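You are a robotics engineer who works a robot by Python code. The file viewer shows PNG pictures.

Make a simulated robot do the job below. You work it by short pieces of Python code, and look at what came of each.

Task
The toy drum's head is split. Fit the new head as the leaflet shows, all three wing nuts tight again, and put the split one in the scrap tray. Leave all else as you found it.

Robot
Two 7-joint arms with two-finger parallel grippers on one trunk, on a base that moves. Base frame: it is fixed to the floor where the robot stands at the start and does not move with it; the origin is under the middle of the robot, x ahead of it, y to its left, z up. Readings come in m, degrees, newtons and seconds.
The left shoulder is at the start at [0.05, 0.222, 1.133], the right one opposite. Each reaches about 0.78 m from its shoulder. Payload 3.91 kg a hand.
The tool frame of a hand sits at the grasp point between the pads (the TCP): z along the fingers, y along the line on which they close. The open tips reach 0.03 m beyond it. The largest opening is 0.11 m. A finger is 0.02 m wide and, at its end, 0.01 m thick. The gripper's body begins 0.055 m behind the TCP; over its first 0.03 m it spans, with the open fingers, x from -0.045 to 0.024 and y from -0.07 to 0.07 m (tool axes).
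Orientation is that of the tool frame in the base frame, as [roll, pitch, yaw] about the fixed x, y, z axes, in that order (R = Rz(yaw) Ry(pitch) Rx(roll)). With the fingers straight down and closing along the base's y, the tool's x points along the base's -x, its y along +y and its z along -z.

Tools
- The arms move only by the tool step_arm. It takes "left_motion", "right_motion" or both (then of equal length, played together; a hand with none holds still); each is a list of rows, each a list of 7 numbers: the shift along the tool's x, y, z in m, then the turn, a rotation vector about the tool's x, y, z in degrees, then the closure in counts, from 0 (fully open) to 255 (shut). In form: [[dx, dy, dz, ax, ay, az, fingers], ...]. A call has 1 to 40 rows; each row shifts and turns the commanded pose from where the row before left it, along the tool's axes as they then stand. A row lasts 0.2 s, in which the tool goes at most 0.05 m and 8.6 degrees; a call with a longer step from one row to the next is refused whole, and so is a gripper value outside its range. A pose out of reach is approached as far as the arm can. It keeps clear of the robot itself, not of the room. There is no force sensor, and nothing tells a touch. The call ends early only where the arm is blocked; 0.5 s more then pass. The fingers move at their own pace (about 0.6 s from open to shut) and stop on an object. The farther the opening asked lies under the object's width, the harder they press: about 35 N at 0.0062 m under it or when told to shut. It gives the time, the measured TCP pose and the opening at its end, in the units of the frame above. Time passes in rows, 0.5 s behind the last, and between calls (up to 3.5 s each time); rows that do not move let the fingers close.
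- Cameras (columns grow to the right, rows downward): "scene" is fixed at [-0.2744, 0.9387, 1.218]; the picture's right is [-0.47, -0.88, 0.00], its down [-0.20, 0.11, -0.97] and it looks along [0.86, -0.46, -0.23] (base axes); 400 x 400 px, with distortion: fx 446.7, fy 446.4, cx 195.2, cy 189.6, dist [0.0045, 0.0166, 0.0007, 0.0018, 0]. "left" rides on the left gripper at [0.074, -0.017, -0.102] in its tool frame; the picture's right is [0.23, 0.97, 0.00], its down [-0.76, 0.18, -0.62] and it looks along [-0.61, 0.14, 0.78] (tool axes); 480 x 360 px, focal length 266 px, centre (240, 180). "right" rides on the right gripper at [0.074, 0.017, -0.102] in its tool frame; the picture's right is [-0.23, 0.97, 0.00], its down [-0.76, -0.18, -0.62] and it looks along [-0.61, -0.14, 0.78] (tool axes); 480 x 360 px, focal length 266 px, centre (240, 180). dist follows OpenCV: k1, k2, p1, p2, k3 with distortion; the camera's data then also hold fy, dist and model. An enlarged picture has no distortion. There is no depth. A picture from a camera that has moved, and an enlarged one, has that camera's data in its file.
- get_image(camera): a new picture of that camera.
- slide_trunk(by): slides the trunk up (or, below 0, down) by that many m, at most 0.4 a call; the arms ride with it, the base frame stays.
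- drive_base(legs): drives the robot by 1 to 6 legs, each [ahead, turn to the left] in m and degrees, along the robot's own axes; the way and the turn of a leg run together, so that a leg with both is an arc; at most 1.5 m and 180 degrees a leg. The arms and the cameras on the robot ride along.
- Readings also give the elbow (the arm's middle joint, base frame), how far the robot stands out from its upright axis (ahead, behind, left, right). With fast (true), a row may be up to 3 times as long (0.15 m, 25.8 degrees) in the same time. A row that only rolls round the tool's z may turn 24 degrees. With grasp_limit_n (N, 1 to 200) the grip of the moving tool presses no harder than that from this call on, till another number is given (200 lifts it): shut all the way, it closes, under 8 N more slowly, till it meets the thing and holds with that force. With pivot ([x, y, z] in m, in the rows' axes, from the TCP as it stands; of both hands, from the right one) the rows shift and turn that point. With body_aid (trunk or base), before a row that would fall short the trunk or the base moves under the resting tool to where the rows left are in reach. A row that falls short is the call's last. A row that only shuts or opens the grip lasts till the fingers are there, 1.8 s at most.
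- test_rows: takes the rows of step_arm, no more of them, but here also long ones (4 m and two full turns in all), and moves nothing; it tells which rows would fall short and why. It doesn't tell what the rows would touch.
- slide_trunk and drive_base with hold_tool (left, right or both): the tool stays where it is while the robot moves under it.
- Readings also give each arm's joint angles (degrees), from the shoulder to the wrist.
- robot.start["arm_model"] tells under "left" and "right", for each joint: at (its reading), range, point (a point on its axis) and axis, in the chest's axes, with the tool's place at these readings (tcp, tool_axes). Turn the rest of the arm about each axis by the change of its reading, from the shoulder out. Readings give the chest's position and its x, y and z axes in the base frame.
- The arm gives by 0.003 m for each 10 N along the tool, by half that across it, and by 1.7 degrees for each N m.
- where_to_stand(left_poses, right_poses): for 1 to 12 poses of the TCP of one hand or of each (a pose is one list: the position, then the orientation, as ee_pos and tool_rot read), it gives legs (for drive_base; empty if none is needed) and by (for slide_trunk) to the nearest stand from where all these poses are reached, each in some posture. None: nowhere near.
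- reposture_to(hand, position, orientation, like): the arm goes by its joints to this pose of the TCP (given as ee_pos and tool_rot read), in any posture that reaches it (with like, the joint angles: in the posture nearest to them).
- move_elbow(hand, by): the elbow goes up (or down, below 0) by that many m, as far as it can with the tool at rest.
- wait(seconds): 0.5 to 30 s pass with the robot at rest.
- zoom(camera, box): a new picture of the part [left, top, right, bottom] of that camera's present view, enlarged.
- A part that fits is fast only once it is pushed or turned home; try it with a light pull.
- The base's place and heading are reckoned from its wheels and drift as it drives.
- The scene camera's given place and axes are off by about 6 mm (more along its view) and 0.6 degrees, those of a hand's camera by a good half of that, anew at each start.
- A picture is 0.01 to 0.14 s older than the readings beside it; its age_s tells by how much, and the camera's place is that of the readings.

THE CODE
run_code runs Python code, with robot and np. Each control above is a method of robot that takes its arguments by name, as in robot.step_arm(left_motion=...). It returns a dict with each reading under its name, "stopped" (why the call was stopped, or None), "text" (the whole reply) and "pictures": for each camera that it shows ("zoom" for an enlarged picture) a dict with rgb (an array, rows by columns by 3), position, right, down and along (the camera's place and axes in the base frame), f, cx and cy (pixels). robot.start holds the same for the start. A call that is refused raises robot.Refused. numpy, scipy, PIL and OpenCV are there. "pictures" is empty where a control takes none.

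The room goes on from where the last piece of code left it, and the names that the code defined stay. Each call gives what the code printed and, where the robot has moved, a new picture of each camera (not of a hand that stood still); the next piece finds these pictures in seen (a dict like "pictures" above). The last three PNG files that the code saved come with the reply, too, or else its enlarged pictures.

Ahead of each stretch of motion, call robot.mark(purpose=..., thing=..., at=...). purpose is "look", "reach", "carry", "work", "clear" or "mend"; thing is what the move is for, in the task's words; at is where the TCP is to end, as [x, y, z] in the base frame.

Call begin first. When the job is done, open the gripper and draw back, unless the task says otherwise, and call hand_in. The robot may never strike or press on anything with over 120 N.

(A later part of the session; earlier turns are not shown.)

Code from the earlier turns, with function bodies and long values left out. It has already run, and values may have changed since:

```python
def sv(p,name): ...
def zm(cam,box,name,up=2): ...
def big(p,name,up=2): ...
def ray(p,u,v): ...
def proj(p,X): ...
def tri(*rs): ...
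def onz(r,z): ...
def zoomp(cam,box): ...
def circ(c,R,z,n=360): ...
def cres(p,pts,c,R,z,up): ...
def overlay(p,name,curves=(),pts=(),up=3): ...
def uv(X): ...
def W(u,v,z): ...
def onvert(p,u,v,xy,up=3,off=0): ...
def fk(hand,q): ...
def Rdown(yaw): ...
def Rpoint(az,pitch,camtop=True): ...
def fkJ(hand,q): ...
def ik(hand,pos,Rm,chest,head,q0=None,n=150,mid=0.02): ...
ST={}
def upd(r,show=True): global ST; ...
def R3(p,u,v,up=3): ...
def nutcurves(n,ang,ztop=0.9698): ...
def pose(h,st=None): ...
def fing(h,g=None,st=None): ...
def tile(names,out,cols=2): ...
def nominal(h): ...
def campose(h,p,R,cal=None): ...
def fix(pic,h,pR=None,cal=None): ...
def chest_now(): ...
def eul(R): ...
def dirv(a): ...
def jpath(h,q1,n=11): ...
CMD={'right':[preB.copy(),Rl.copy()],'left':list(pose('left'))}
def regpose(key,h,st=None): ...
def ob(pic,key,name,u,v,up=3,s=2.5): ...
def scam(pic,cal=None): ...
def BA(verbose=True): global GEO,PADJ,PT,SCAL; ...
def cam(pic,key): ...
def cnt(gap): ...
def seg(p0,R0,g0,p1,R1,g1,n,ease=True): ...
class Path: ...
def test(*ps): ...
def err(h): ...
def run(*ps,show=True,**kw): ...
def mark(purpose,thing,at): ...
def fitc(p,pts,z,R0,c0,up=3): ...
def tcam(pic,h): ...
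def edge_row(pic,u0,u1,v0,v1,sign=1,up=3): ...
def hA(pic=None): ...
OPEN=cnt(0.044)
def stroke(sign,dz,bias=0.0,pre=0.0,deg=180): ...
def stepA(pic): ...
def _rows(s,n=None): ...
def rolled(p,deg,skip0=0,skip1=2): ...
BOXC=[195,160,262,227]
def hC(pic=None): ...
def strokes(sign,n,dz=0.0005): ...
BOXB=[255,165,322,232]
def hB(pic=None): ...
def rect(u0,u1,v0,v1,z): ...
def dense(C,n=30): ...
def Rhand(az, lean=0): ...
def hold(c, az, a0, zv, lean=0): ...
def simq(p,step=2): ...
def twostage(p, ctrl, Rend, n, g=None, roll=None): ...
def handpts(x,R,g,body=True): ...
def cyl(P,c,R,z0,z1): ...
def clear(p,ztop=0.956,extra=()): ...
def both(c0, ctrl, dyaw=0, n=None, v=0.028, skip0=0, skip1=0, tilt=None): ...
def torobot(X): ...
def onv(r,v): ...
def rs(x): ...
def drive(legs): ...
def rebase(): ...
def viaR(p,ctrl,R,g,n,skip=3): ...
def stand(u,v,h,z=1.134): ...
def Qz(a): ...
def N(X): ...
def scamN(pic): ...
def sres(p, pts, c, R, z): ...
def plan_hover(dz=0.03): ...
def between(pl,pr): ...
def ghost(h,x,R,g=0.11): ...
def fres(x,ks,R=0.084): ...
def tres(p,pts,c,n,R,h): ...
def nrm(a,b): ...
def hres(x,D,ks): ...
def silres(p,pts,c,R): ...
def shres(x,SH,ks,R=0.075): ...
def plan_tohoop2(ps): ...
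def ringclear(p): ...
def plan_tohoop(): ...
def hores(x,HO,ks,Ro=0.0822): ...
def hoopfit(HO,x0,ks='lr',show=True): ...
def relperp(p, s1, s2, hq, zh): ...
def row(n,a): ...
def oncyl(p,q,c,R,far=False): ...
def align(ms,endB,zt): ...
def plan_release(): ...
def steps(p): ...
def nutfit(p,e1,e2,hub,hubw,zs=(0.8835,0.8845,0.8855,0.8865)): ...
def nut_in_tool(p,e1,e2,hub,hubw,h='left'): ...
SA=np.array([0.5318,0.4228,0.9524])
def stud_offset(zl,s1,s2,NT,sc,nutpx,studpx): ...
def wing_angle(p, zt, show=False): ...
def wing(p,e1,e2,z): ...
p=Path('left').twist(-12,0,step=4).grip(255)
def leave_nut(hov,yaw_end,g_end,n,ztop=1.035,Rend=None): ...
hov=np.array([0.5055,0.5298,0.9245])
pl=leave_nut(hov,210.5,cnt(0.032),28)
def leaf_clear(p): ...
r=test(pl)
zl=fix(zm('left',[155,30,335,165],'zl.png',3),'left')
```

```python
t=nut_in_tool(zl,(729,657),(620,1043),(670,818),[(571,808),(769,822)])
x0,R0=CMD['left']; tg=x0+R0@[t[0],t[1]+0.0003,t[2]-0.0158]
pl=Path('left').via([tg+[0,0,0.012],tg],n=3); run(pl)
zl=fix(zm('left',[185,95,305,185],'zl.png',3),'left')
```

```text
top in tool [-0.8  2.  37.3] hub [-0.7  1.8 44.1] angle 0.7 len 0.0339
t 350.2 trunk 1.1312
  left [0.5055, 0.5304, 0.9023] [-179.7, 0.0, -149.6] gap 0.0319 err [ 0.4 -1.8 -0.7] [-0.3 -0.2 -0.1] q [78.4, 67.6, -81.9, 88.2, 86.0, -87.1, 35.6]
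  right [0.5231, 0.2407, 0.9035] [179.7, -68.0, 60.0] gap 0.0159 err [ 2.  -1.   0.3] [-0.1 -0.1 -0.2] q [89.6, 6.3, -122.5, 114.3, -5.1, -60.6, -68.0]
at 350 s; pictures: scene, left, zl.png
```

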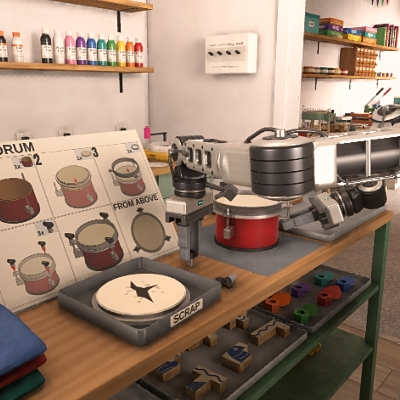

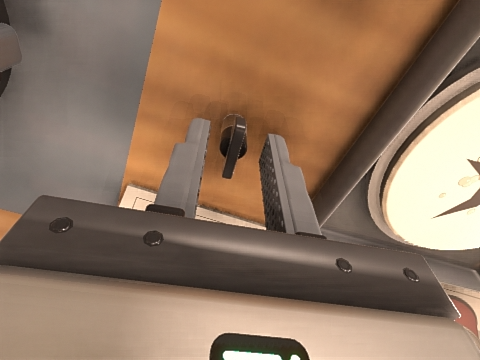

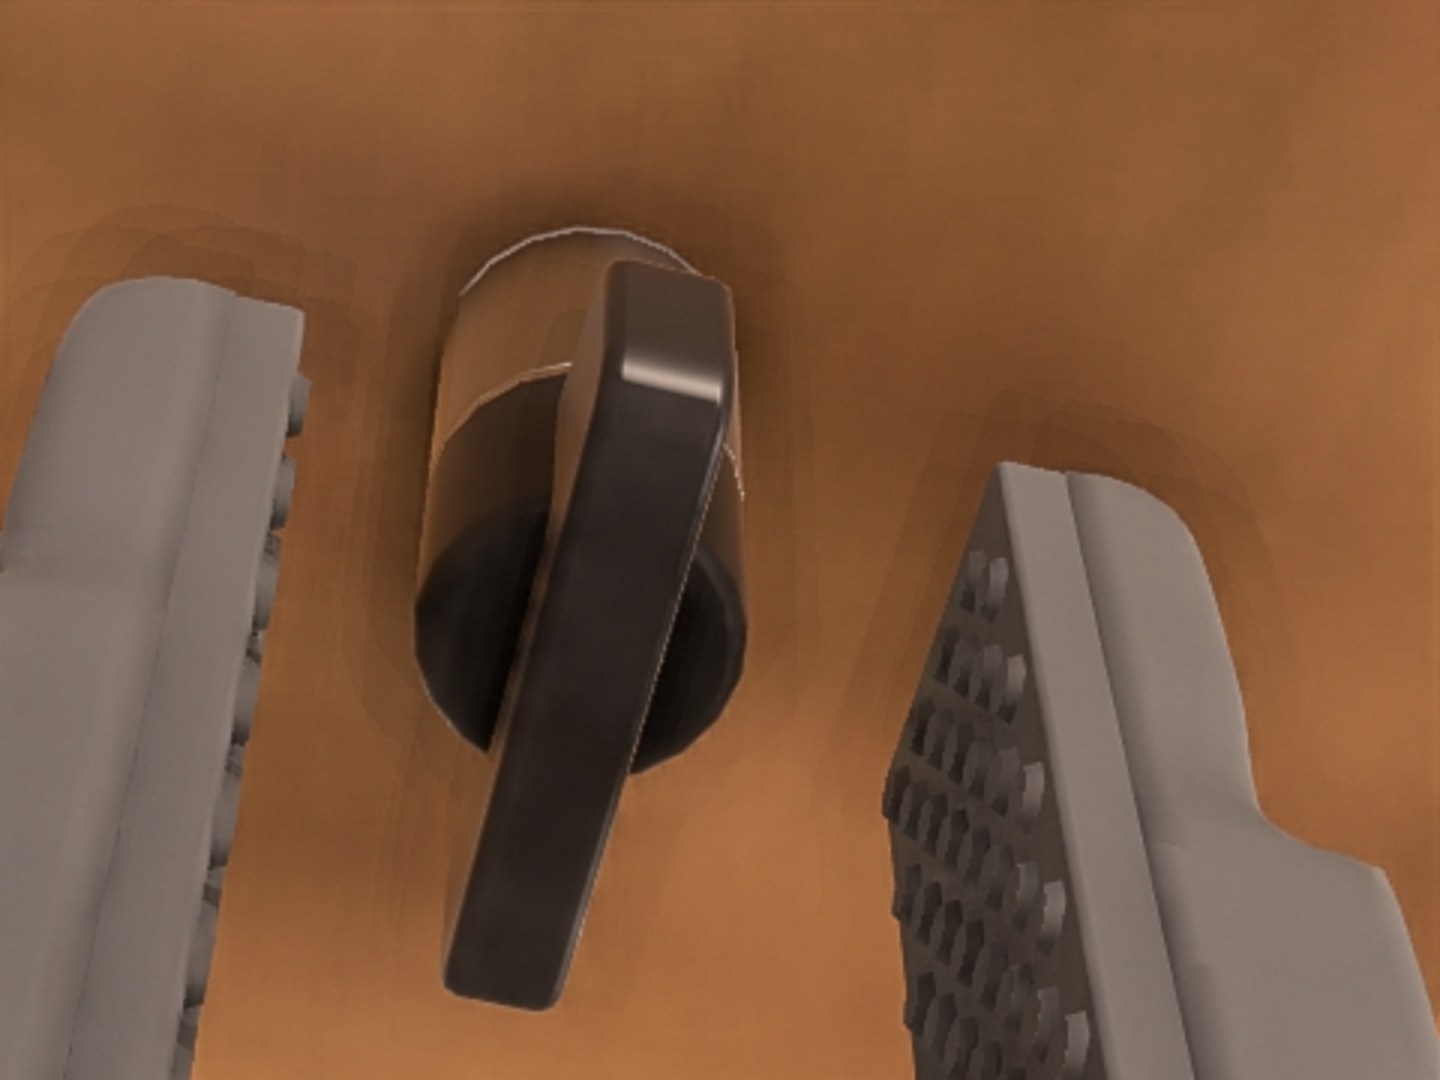

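```python
t=nut_in_tool(zl,(672,380),(502,1003),(581,638),[(415,628),(747,642)])
assert abs(t[1])<0.002 and abs(t[0])<0.002
run(Path('left').grip(255),show=False,grasp_limit_n=6); print(ST['left_finger_gap'],err('left'))
z0=fix(zm('left',[185,95,305,185],'z0.png',3),'left')
assert 0.0135<ST['left_finger_gap']<0.0155
SB=np.array([0.5305,0.2535,0.9524]); mark('carry','wing nut',np.r_[SB[:2],0.996])
pl=Path('left').grip(255); pl.to(pl.p+[0,0,0.014],n=2); run(pl,grasp_limit_n=20)
zl=fix(zm('left',[185,95,305,185],'zl.png',3),'left'); sp=scamN(zm('scene',[160,225,227,292],'sp.png',3))
```

```text
top in tool [ 0.  -1.2 16.2] hub [-0.2 -1.3 23. ] angle 0.3 len 0.0339
0.015 (array([ 0.5, -2.2, -0.7]), array([-0.2, -0.1, -0. ]))
t 352.5 trunk 1.1312
  left [0.505, 0.5293, 0.9145] [-179.8, 0.0, -149.5] gap 0.0141 err [-0.1 -2.9 -2.5] [-0.2 -0.1 -0. ] q [79.7, 67.7, -81.0, 88.6, 86.4, -89.3, 35.9]
  right [0.5231, 0.2407, 0.9035] [179.7, -68.0, 60.0] gap 0.0159 err [ 2.  -1.   0.3] [-0.1 -0.1 -0.2] q [89.6, 6.3, -122.5, 114.3, -5.1, -60.6, -68.0]
at 353 s; pictures: scene, left, z0.png, zl.png, sp.png
```

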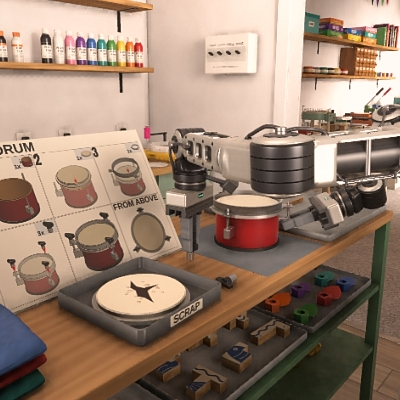

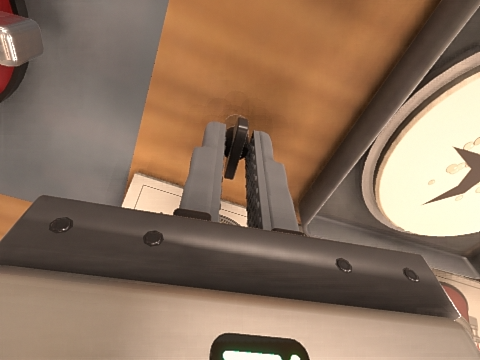

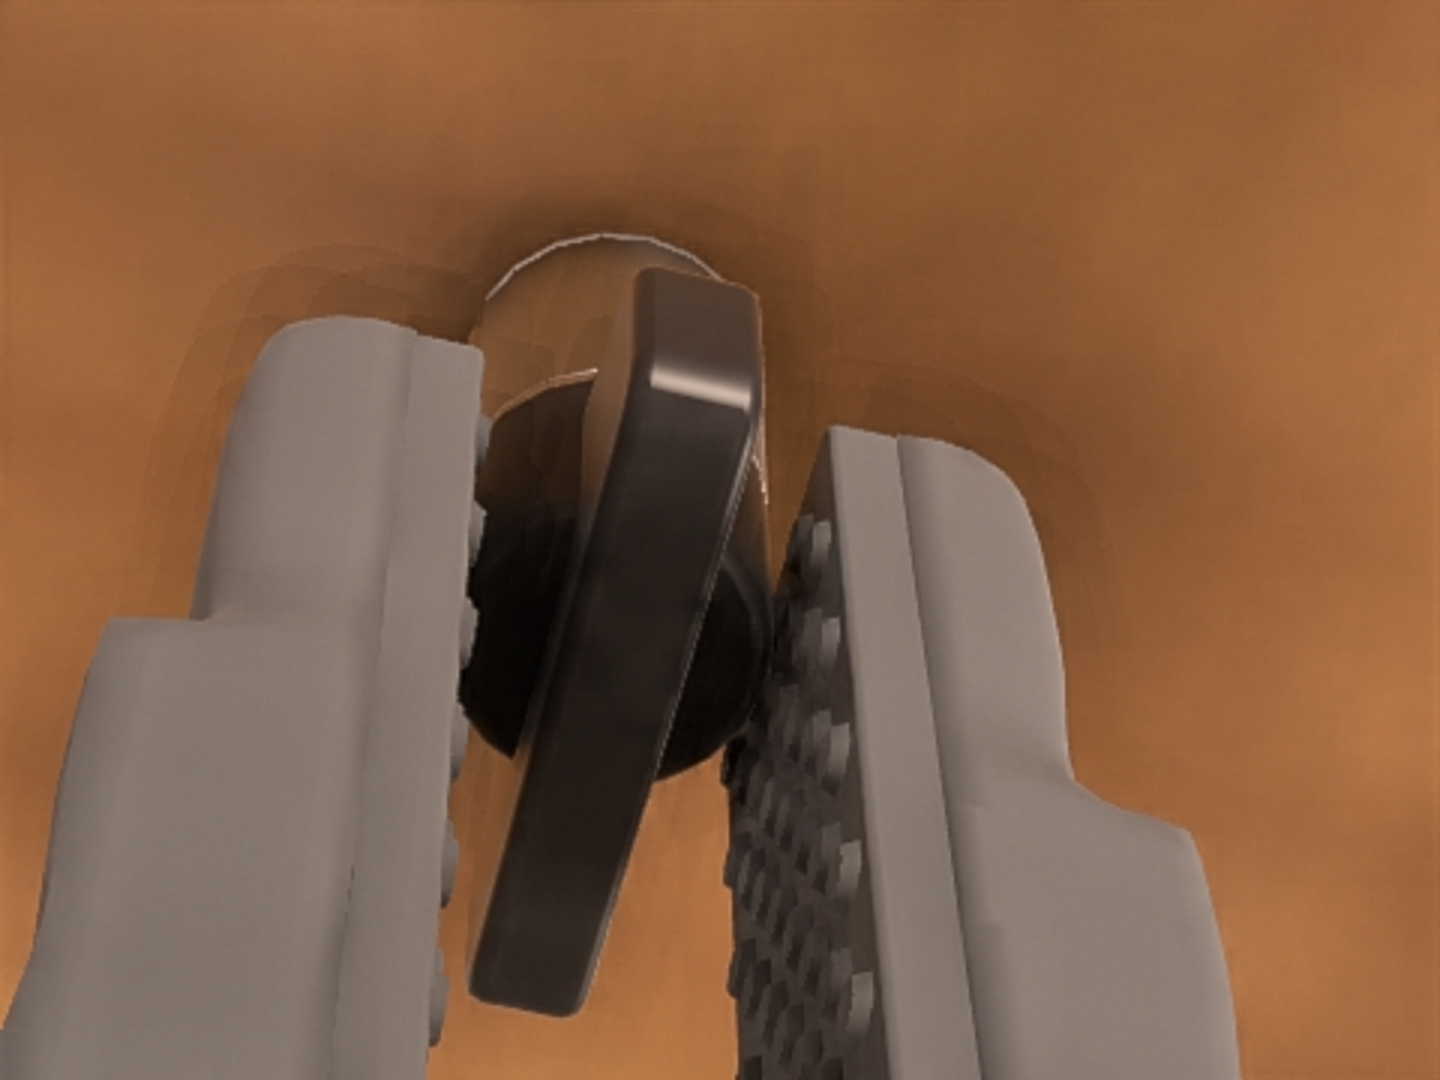

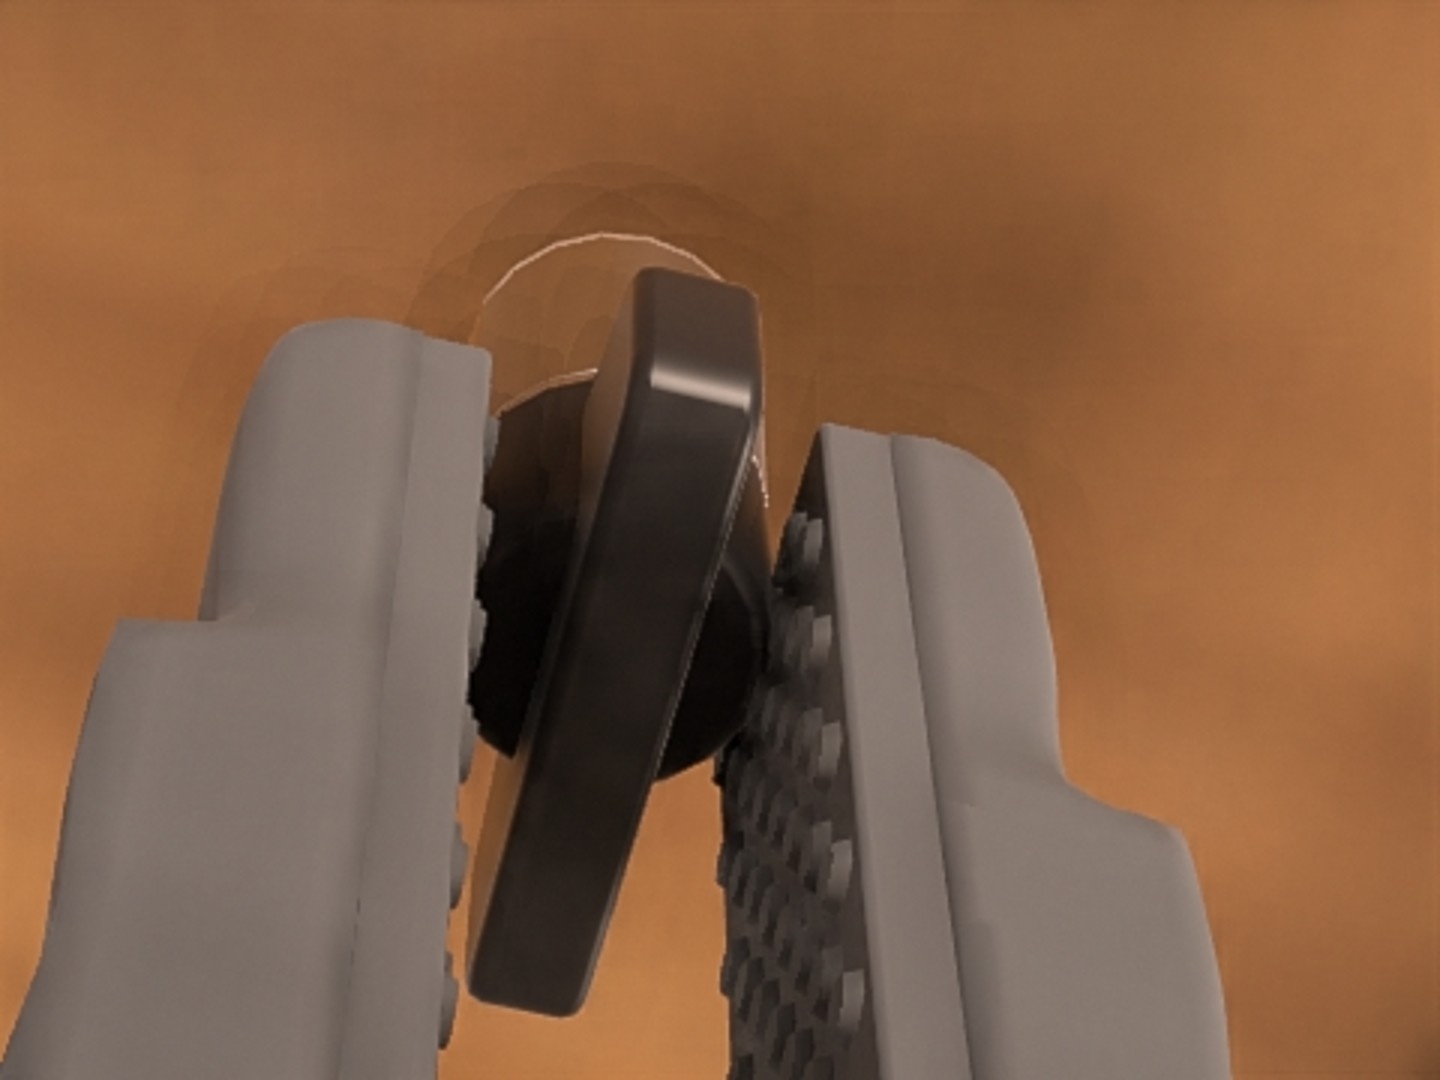

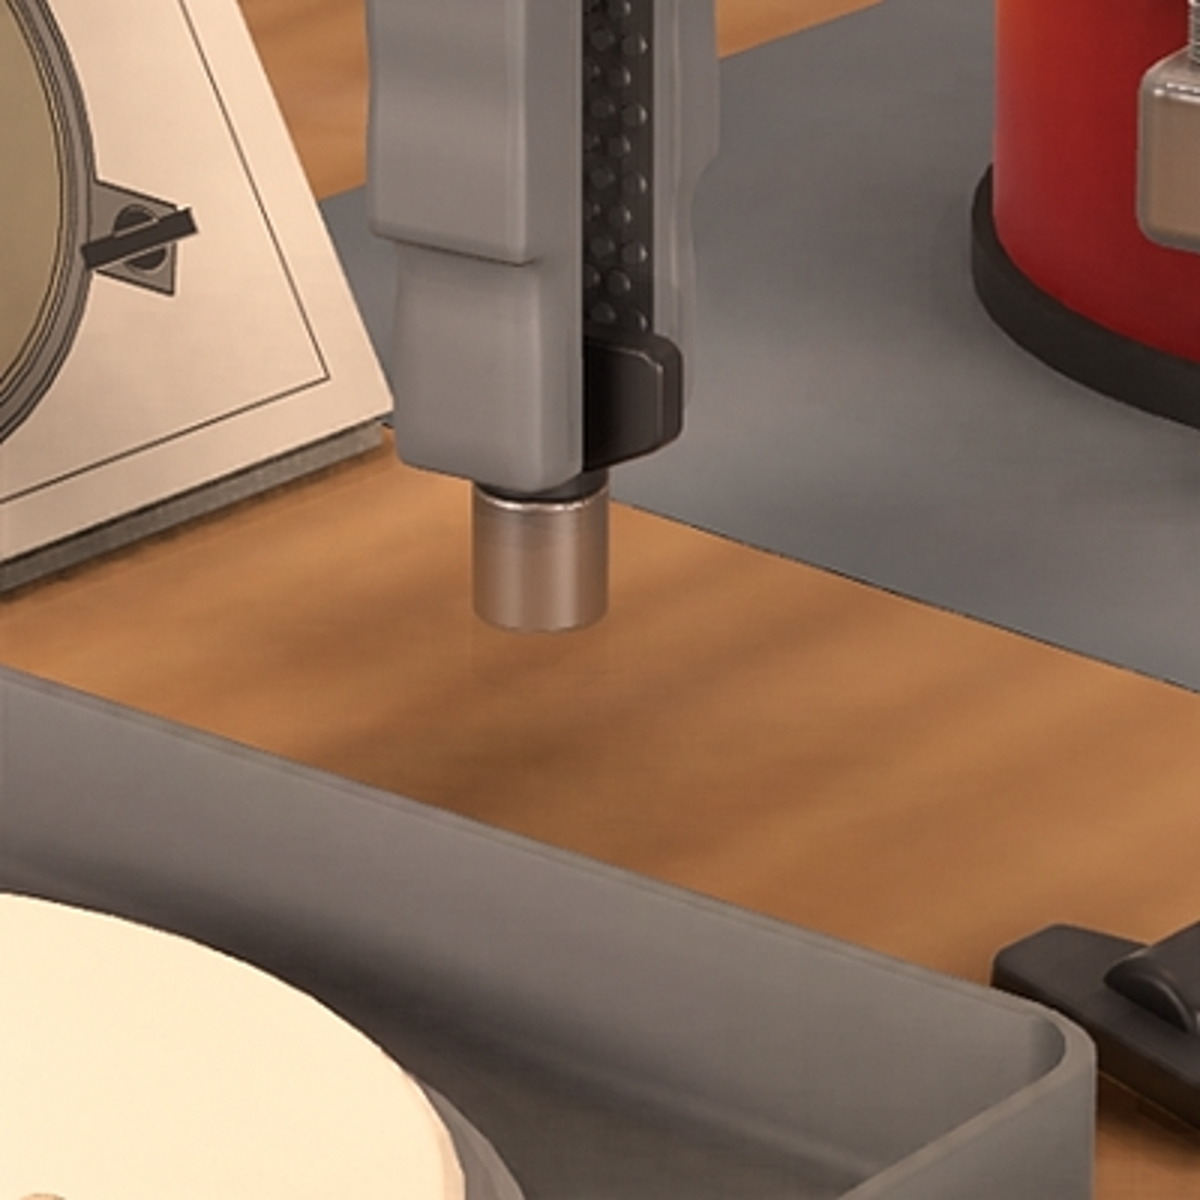

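```python
NT=nut_in_tool(zl,(700,388),(526,1010),(608,645),[(442,635),(774,649)])
x0=CMD['left'][0].copy(); hov=np.r_[SB[:2]+[-0.0003,0.001],0.9524+NT[2]+0.036+0.006+0.0015]
pl=Path('left').via([x0+[0,0,0.135],np.r_[0.85*x0[:2]+0.15*hov[:2],1.05],np.r_[0.1*x0[:2]+0.9*hov[:2],1.04],hov+[0,0,0.03],hov],n=15)
print([(round(float(np.linalg.norm(q[0][:2]-SA[:2])),3),round(float(q[0][2]-0.0545),3)) for q in pl.pts]); r=test(pl); assert 'every row' in r['text']
run(pl,grasp_limit_n=20)
zl=fix(zm('left',[185,60,305,150],'zl.png',3),'left'); sBp=scamN(zm('scene',BOXB,'sB.png',3)); zr=fix(zm('right',[130,0,290,120],'zr.png',3),'right')
```

```text
top in tool [ 0.1 -0.1 16. ] hub [-0.1 -0.  22.8] angle 0.4 len 0.0339
[(0.112, 0.877), (0.111, 0.896), (0.107, 0.918), (0.098, 0.942), (0.079, 0.962), (0.053, 0.974), (0.027, 0.981), (0.019, 0.985), (0.044, 0.986), (0.072, 0.986), (0.099, 0.985), (0.124, 0.982), (0.146, 0.978), (0.163, 0.971), (0.168, 0.957)]
15 rows: every row is in reach
t 356.0 trunk 1.132
  left [0.5295, 0.2524, 1.0113] [-179.8, 0.0, -149.5] gap 0.0141 err [-0.7 -2.1 -0.6] [-0.2 -0.1 -0. ] q [92.6, 38.7, -79.6, 108.2, 95.9, -100.6, 85.6]
  right [0.5231, 0.2407, 0.9035] [179.6, -68.2, 60.0] gap 0.0159 err [ 2.  -1.   0.3] [ 0.1 -0.2 -0.3] q [89.4, 6.3, -122.6, 114.2, -5.4, -60.6, -68.0]
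at 356 s; pictures: scene, left, zl.png, sB.png, zr.png
```

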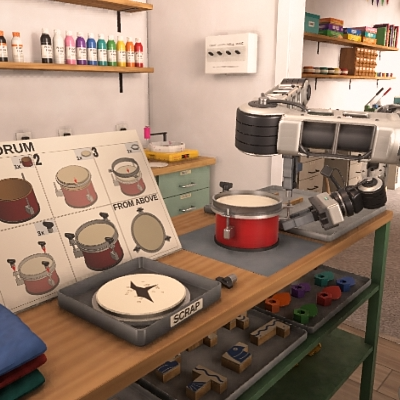

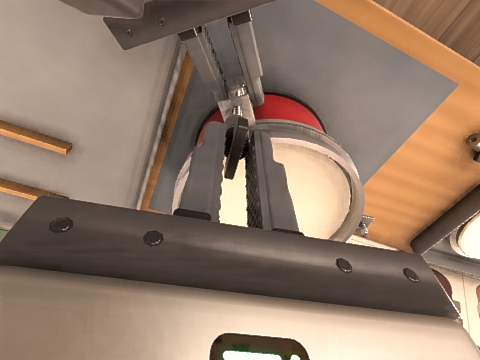

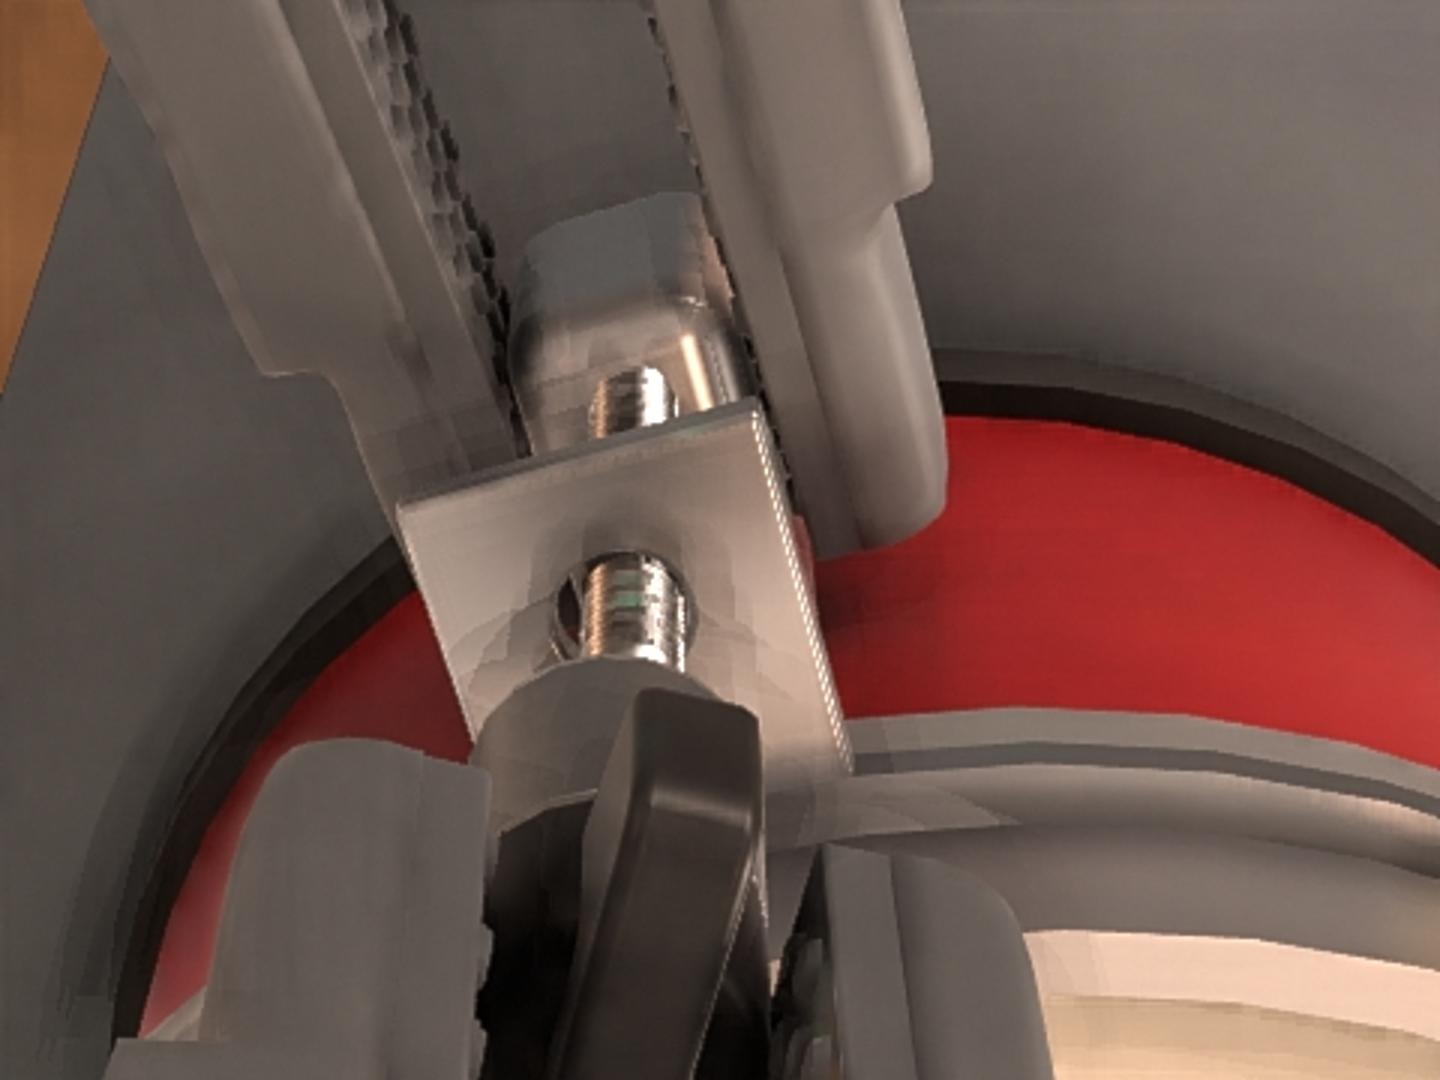

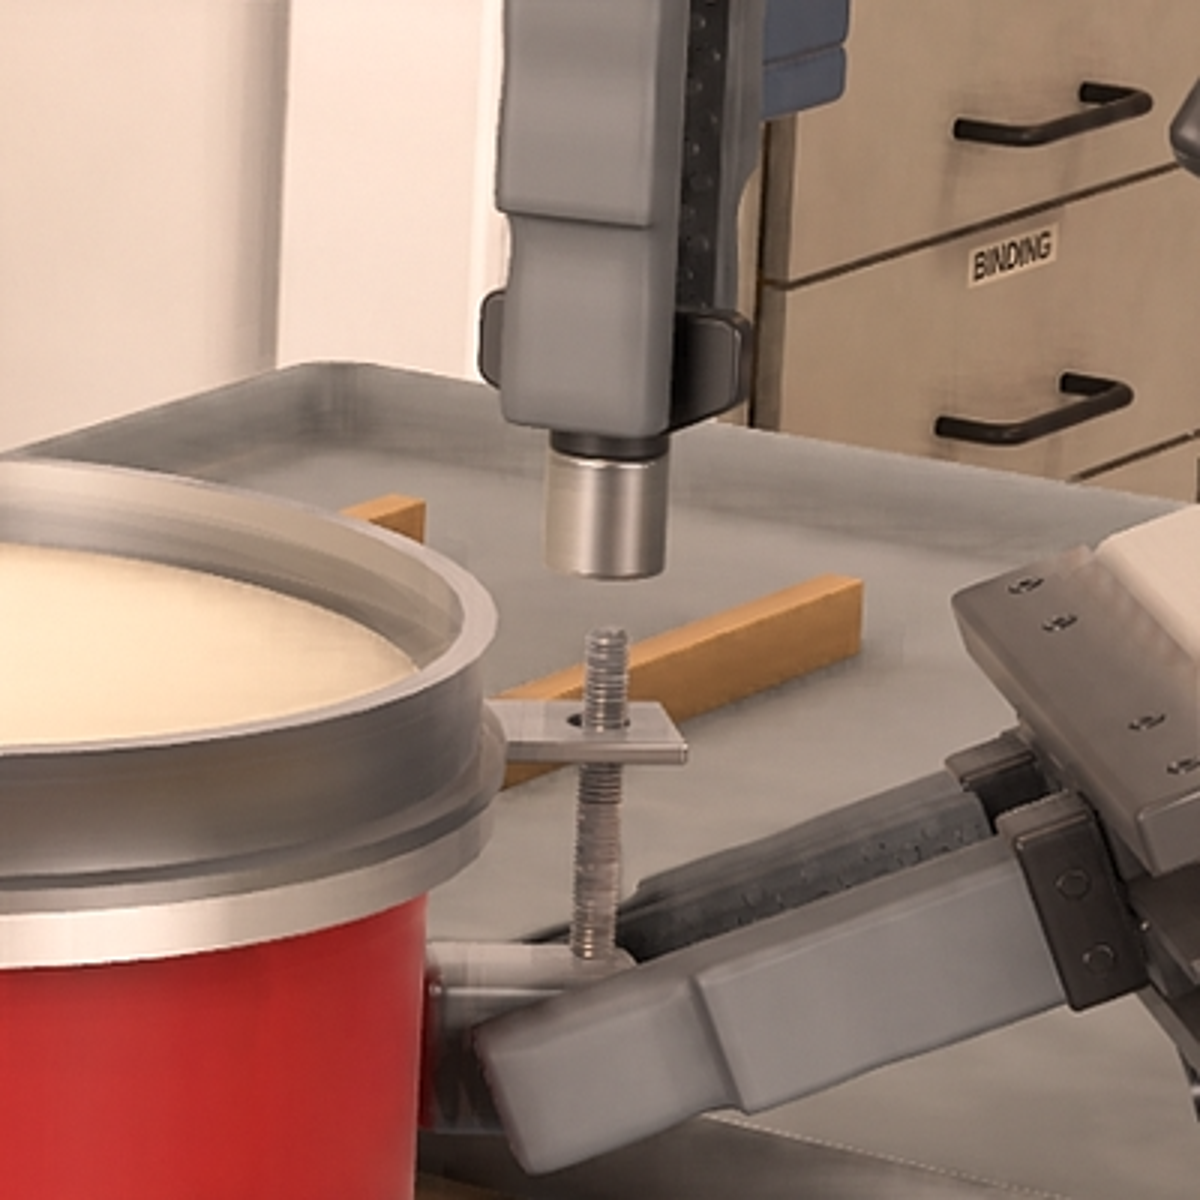

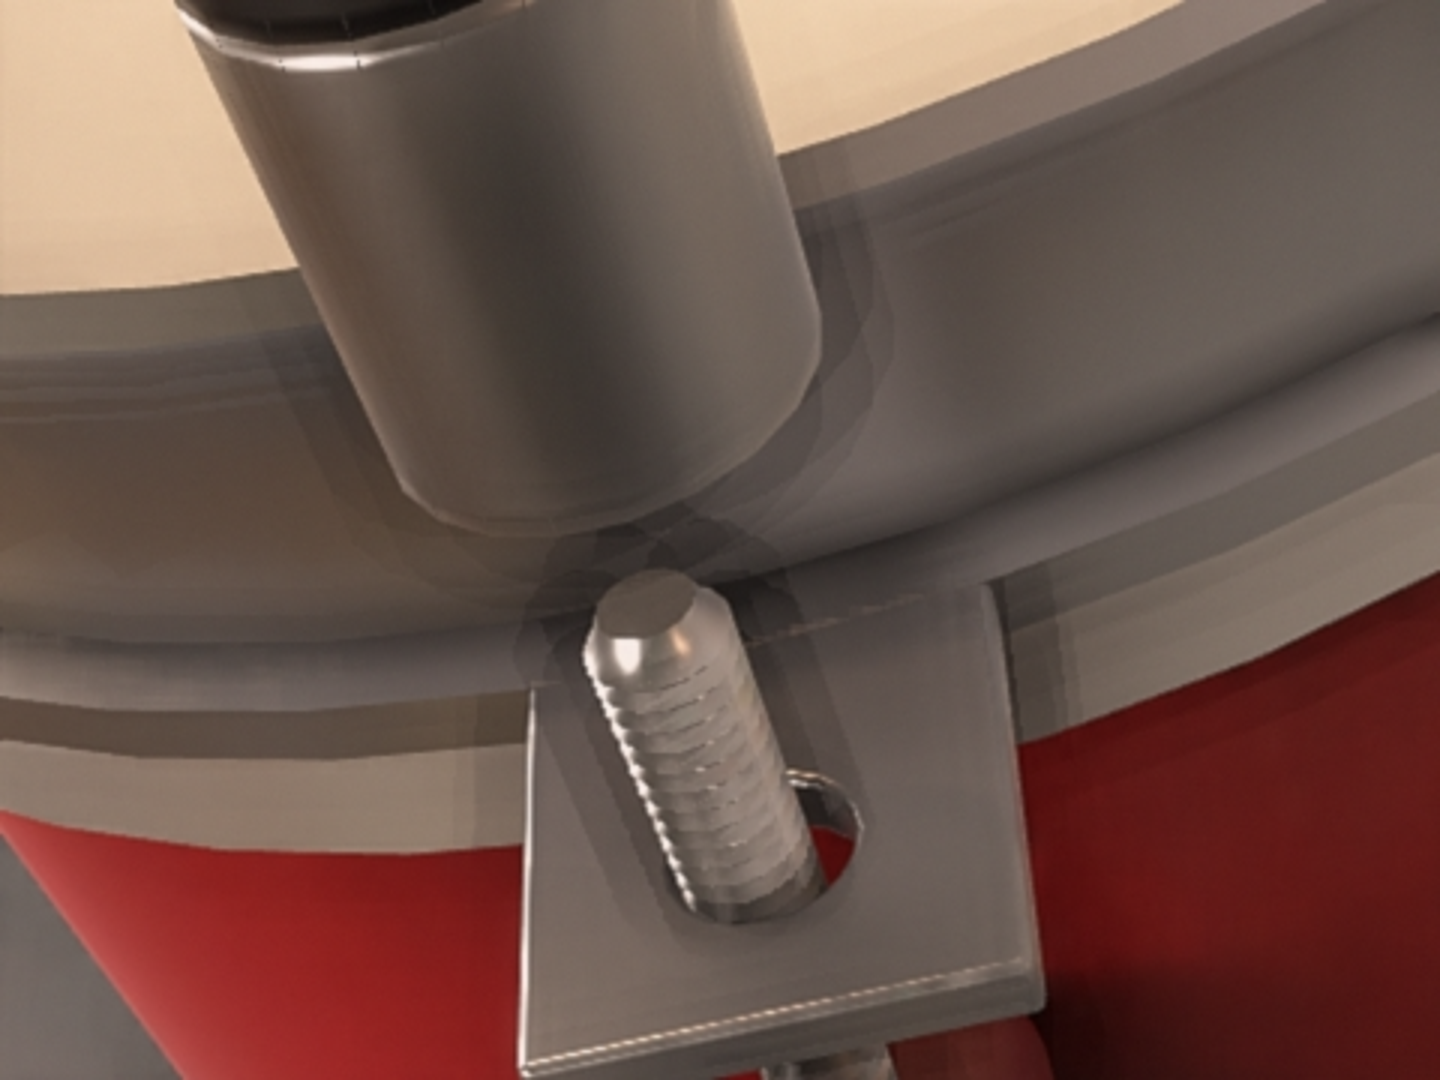

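```python
off,gap=stud_offset(zl,(633,580),(634,650),NT,sBp,(605,565),(607,631))
n,dd,X=relperp(zr,(750,860),(646,603),(607,400),0.9524+gap); print('right cam',n.round(2),dd,'predicted',1000*off@n[:2])
pl=Path('left'); pl.to(pl.p+np.r_[-0.85*off,-(gap-0.0035)],n=2); run(pl,grasp_limit_n=20)
zl=fix(zm('left',[185,60,305,150],'zl.png',3),'left'); sBp=scamN(zm('scene',BOXB,'sB.png',3)); zr=fix(zm('right',[130,0,290,120],'zr.png',3),'right')
```

```text
nut - stud (mm) [ 1.18 -0.09] perp 0.87 -0.68 gap 8.9 nut bottom [0.5296 0.2522 0.9593] stud [0.5284 0.2523]
right cam [ 0.96 -0.29  0.01] 1.390138441331118 predicted 1.1554692257444246
t 356.9 trunk 1.1322
  left [0.5296, 0.2531, 1.0079] [-179.8, 0.0, -149.6] gap 0.0141 err [ 0.4 -1.5  1.4] [-0.2 -0.1 -0.1] q [92.8, 39.2, -80.9, 108.9, 95.7, -99.3, 85.7]
  right [0.5231, 0.2407, 0.9035] [179.6, -68.2, 60.0] gap 0.0159 err [ 2.  -1.   0.3] [ 0.1 -0.2 -0.3] q [89.3, 6.3, -122.6, 114.1, -5.4, -60.6, -67.9]
at 357 s; pictures: scene, left, zl.png, sB.png, zr.png
```

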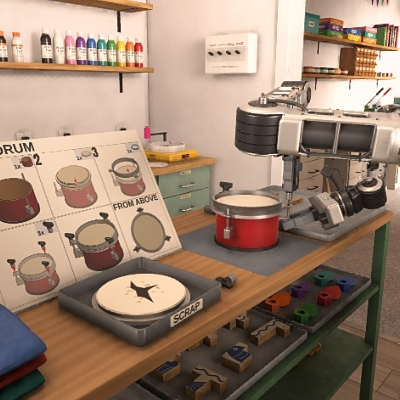

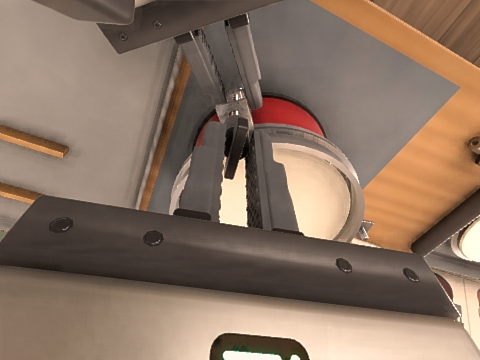

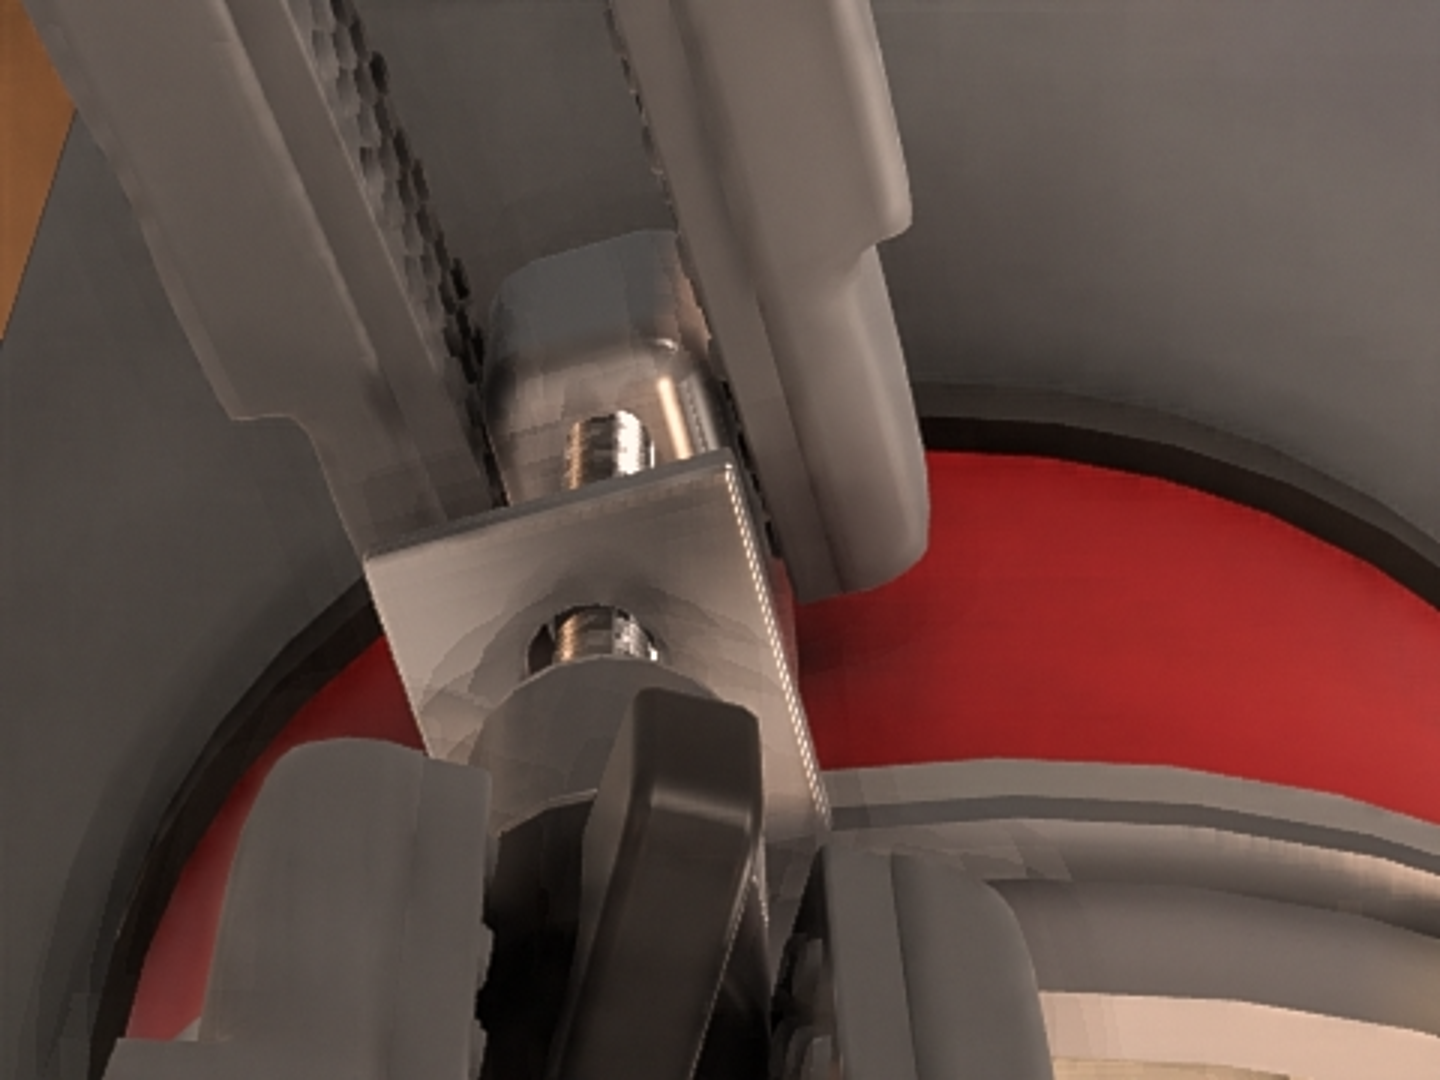

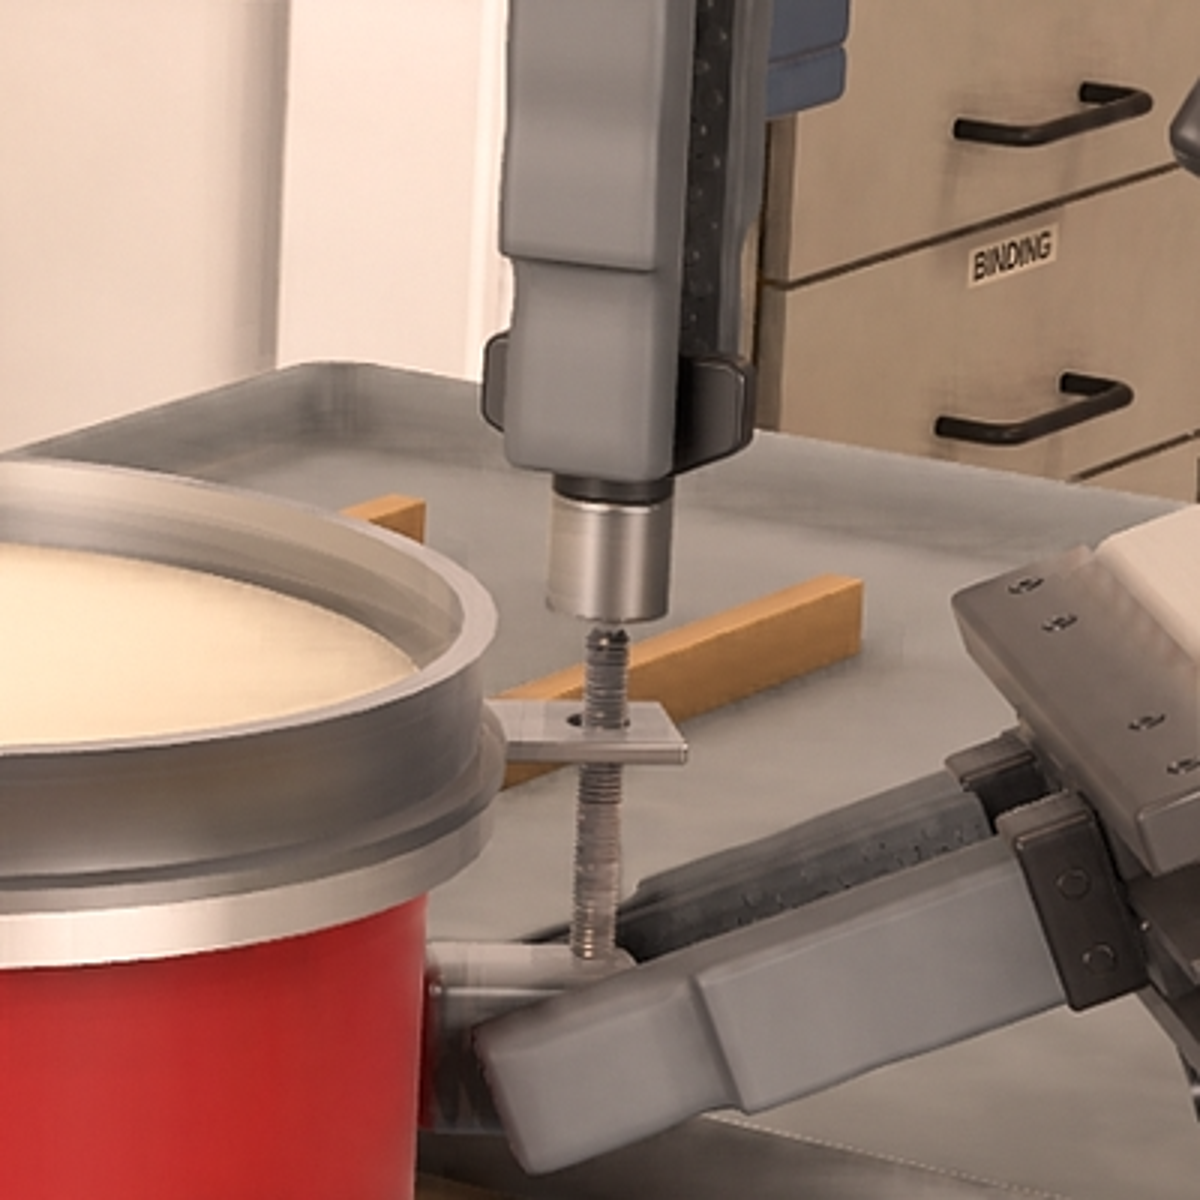

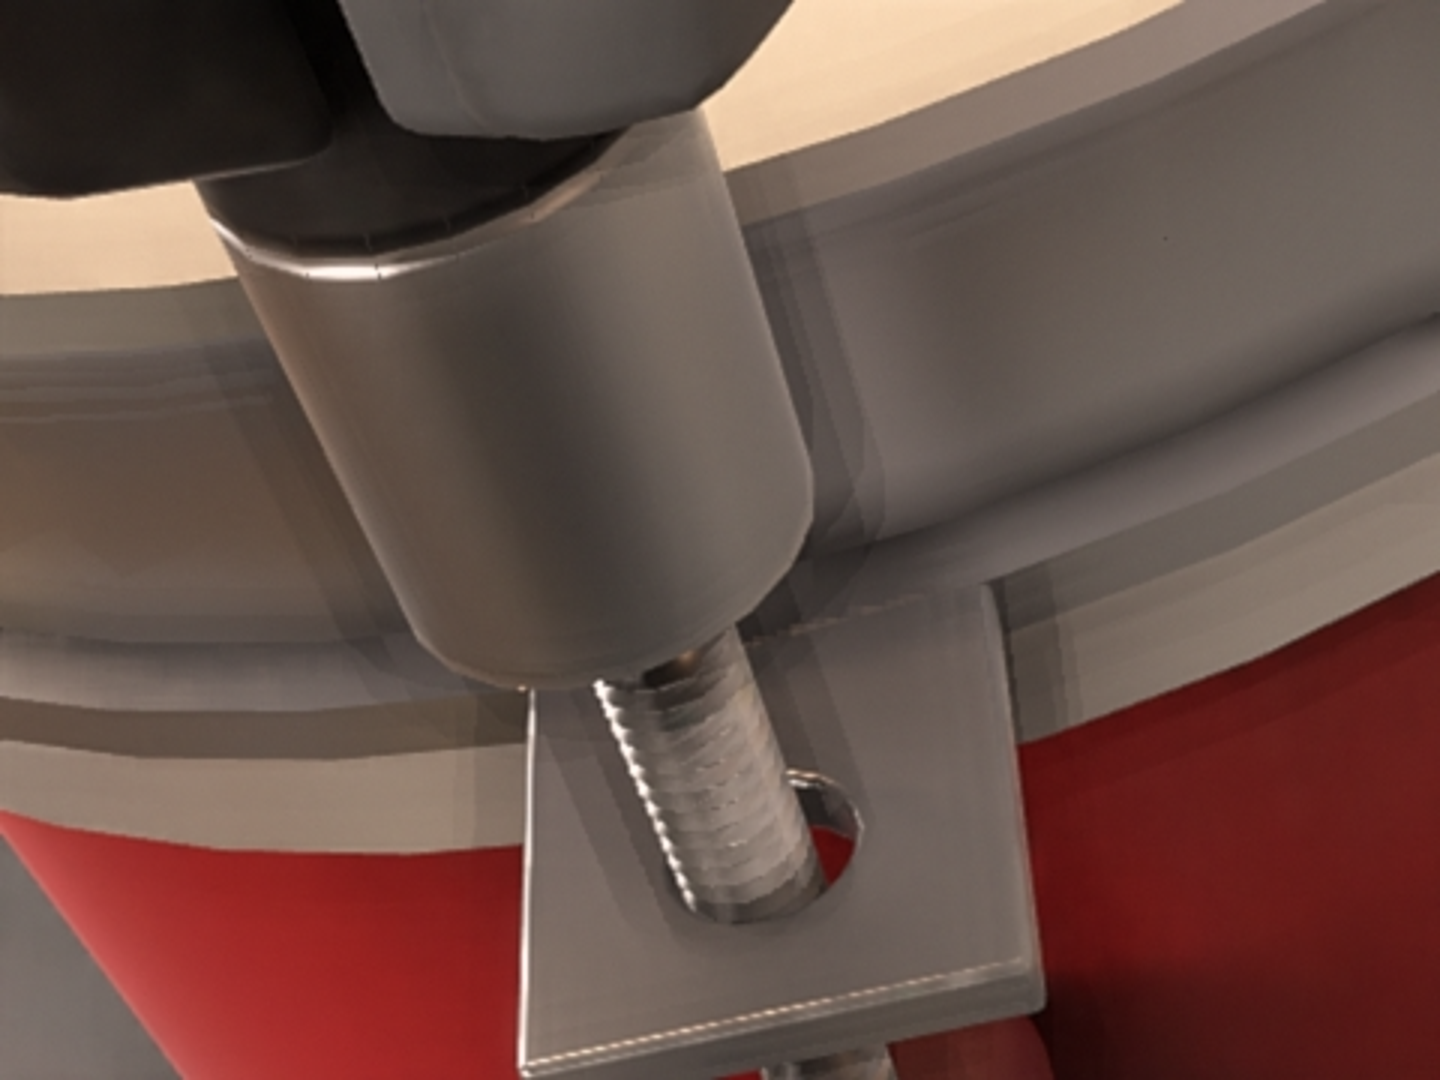

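```python
off,gap=stud_offset(zl,(607,625),(607,650),NT,sBp,(607.5,608),(607,631))
pl=Path('left'); pl.to(pl.p+np.r_[-0.6*off,-(gap+0.0094+0.0003)],n=4); run(pl,grasp_limit_n=20)
h0=hB(); print('h',h0); zm('scene',BOXB,'sB0.png',3)
assert 3.6<h0<4.5
mark('work','wing nut',np.r_[SB[:2],0.993])
pl=Path('left').twist(-180,-0.0005); r=test(pl); assert 'every row' in r['text']
run(pl,grasp_limit_n=200); print('h',hB())
zl=fix(zm('left',[185,95,305,185],'zl.png',3),'left'); zm('scene',[250,120,360,230],'sB.png',3);
```

```text
nut - stud (mm) [-0.44  0.48] perp -0.65 -0.08 gap 3.1 nut bottom [0.5297 0.2529 0.9559] stud [0.5301 0.2524]
t 357.8 trunk 1.1323
  left [0.5296, 0.2528, 0.9949] [-179.7, 0.1, -149.5] gap 0.0141 err [ 0.1 -1.5  1.3] [-0.2 -0.2 -0. ] q [91.5, 39.3, -81.6, 109.4, 94.3, -98.2, 85.7]
  right [0.523, 0.2407, 0.9035] [179.7, -68.4, 60.1] gap 0.0159 err [ 1.9 -1.   0.3] [ 0.3 -0.3 -0.1] q [89.3, 6.3, -122.6, 114.1, -5.4, -60.6, -67.9]
h 4.34
8 rows: every row is in reach
t 359.9 trunk 1.1325
  left [0.5304, 0.2539, 0.9941] [179.5, -0.1, 30.3] gap 0.0139 err [ 0.9 -0.4  1. ] [-0.4 -0.3 -0.2] q [88.9, 39.2, -78.6, 109.4, 92.7, -99.9, -94.4]
  right [0.523, 0.2407, 0.9035] [179.7, -68.3, 60.1] gap 0.0159 err [ 1.9 -1.   0.3] [ 0.2 -0.2 -0.1] q [89.2, 6.2, -122.7, 114.0, -5.5, -60.6, -67.9]
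h 3.85
at 360 s; pictures: scene, left, sB0.png, zl.png, sB.png
```

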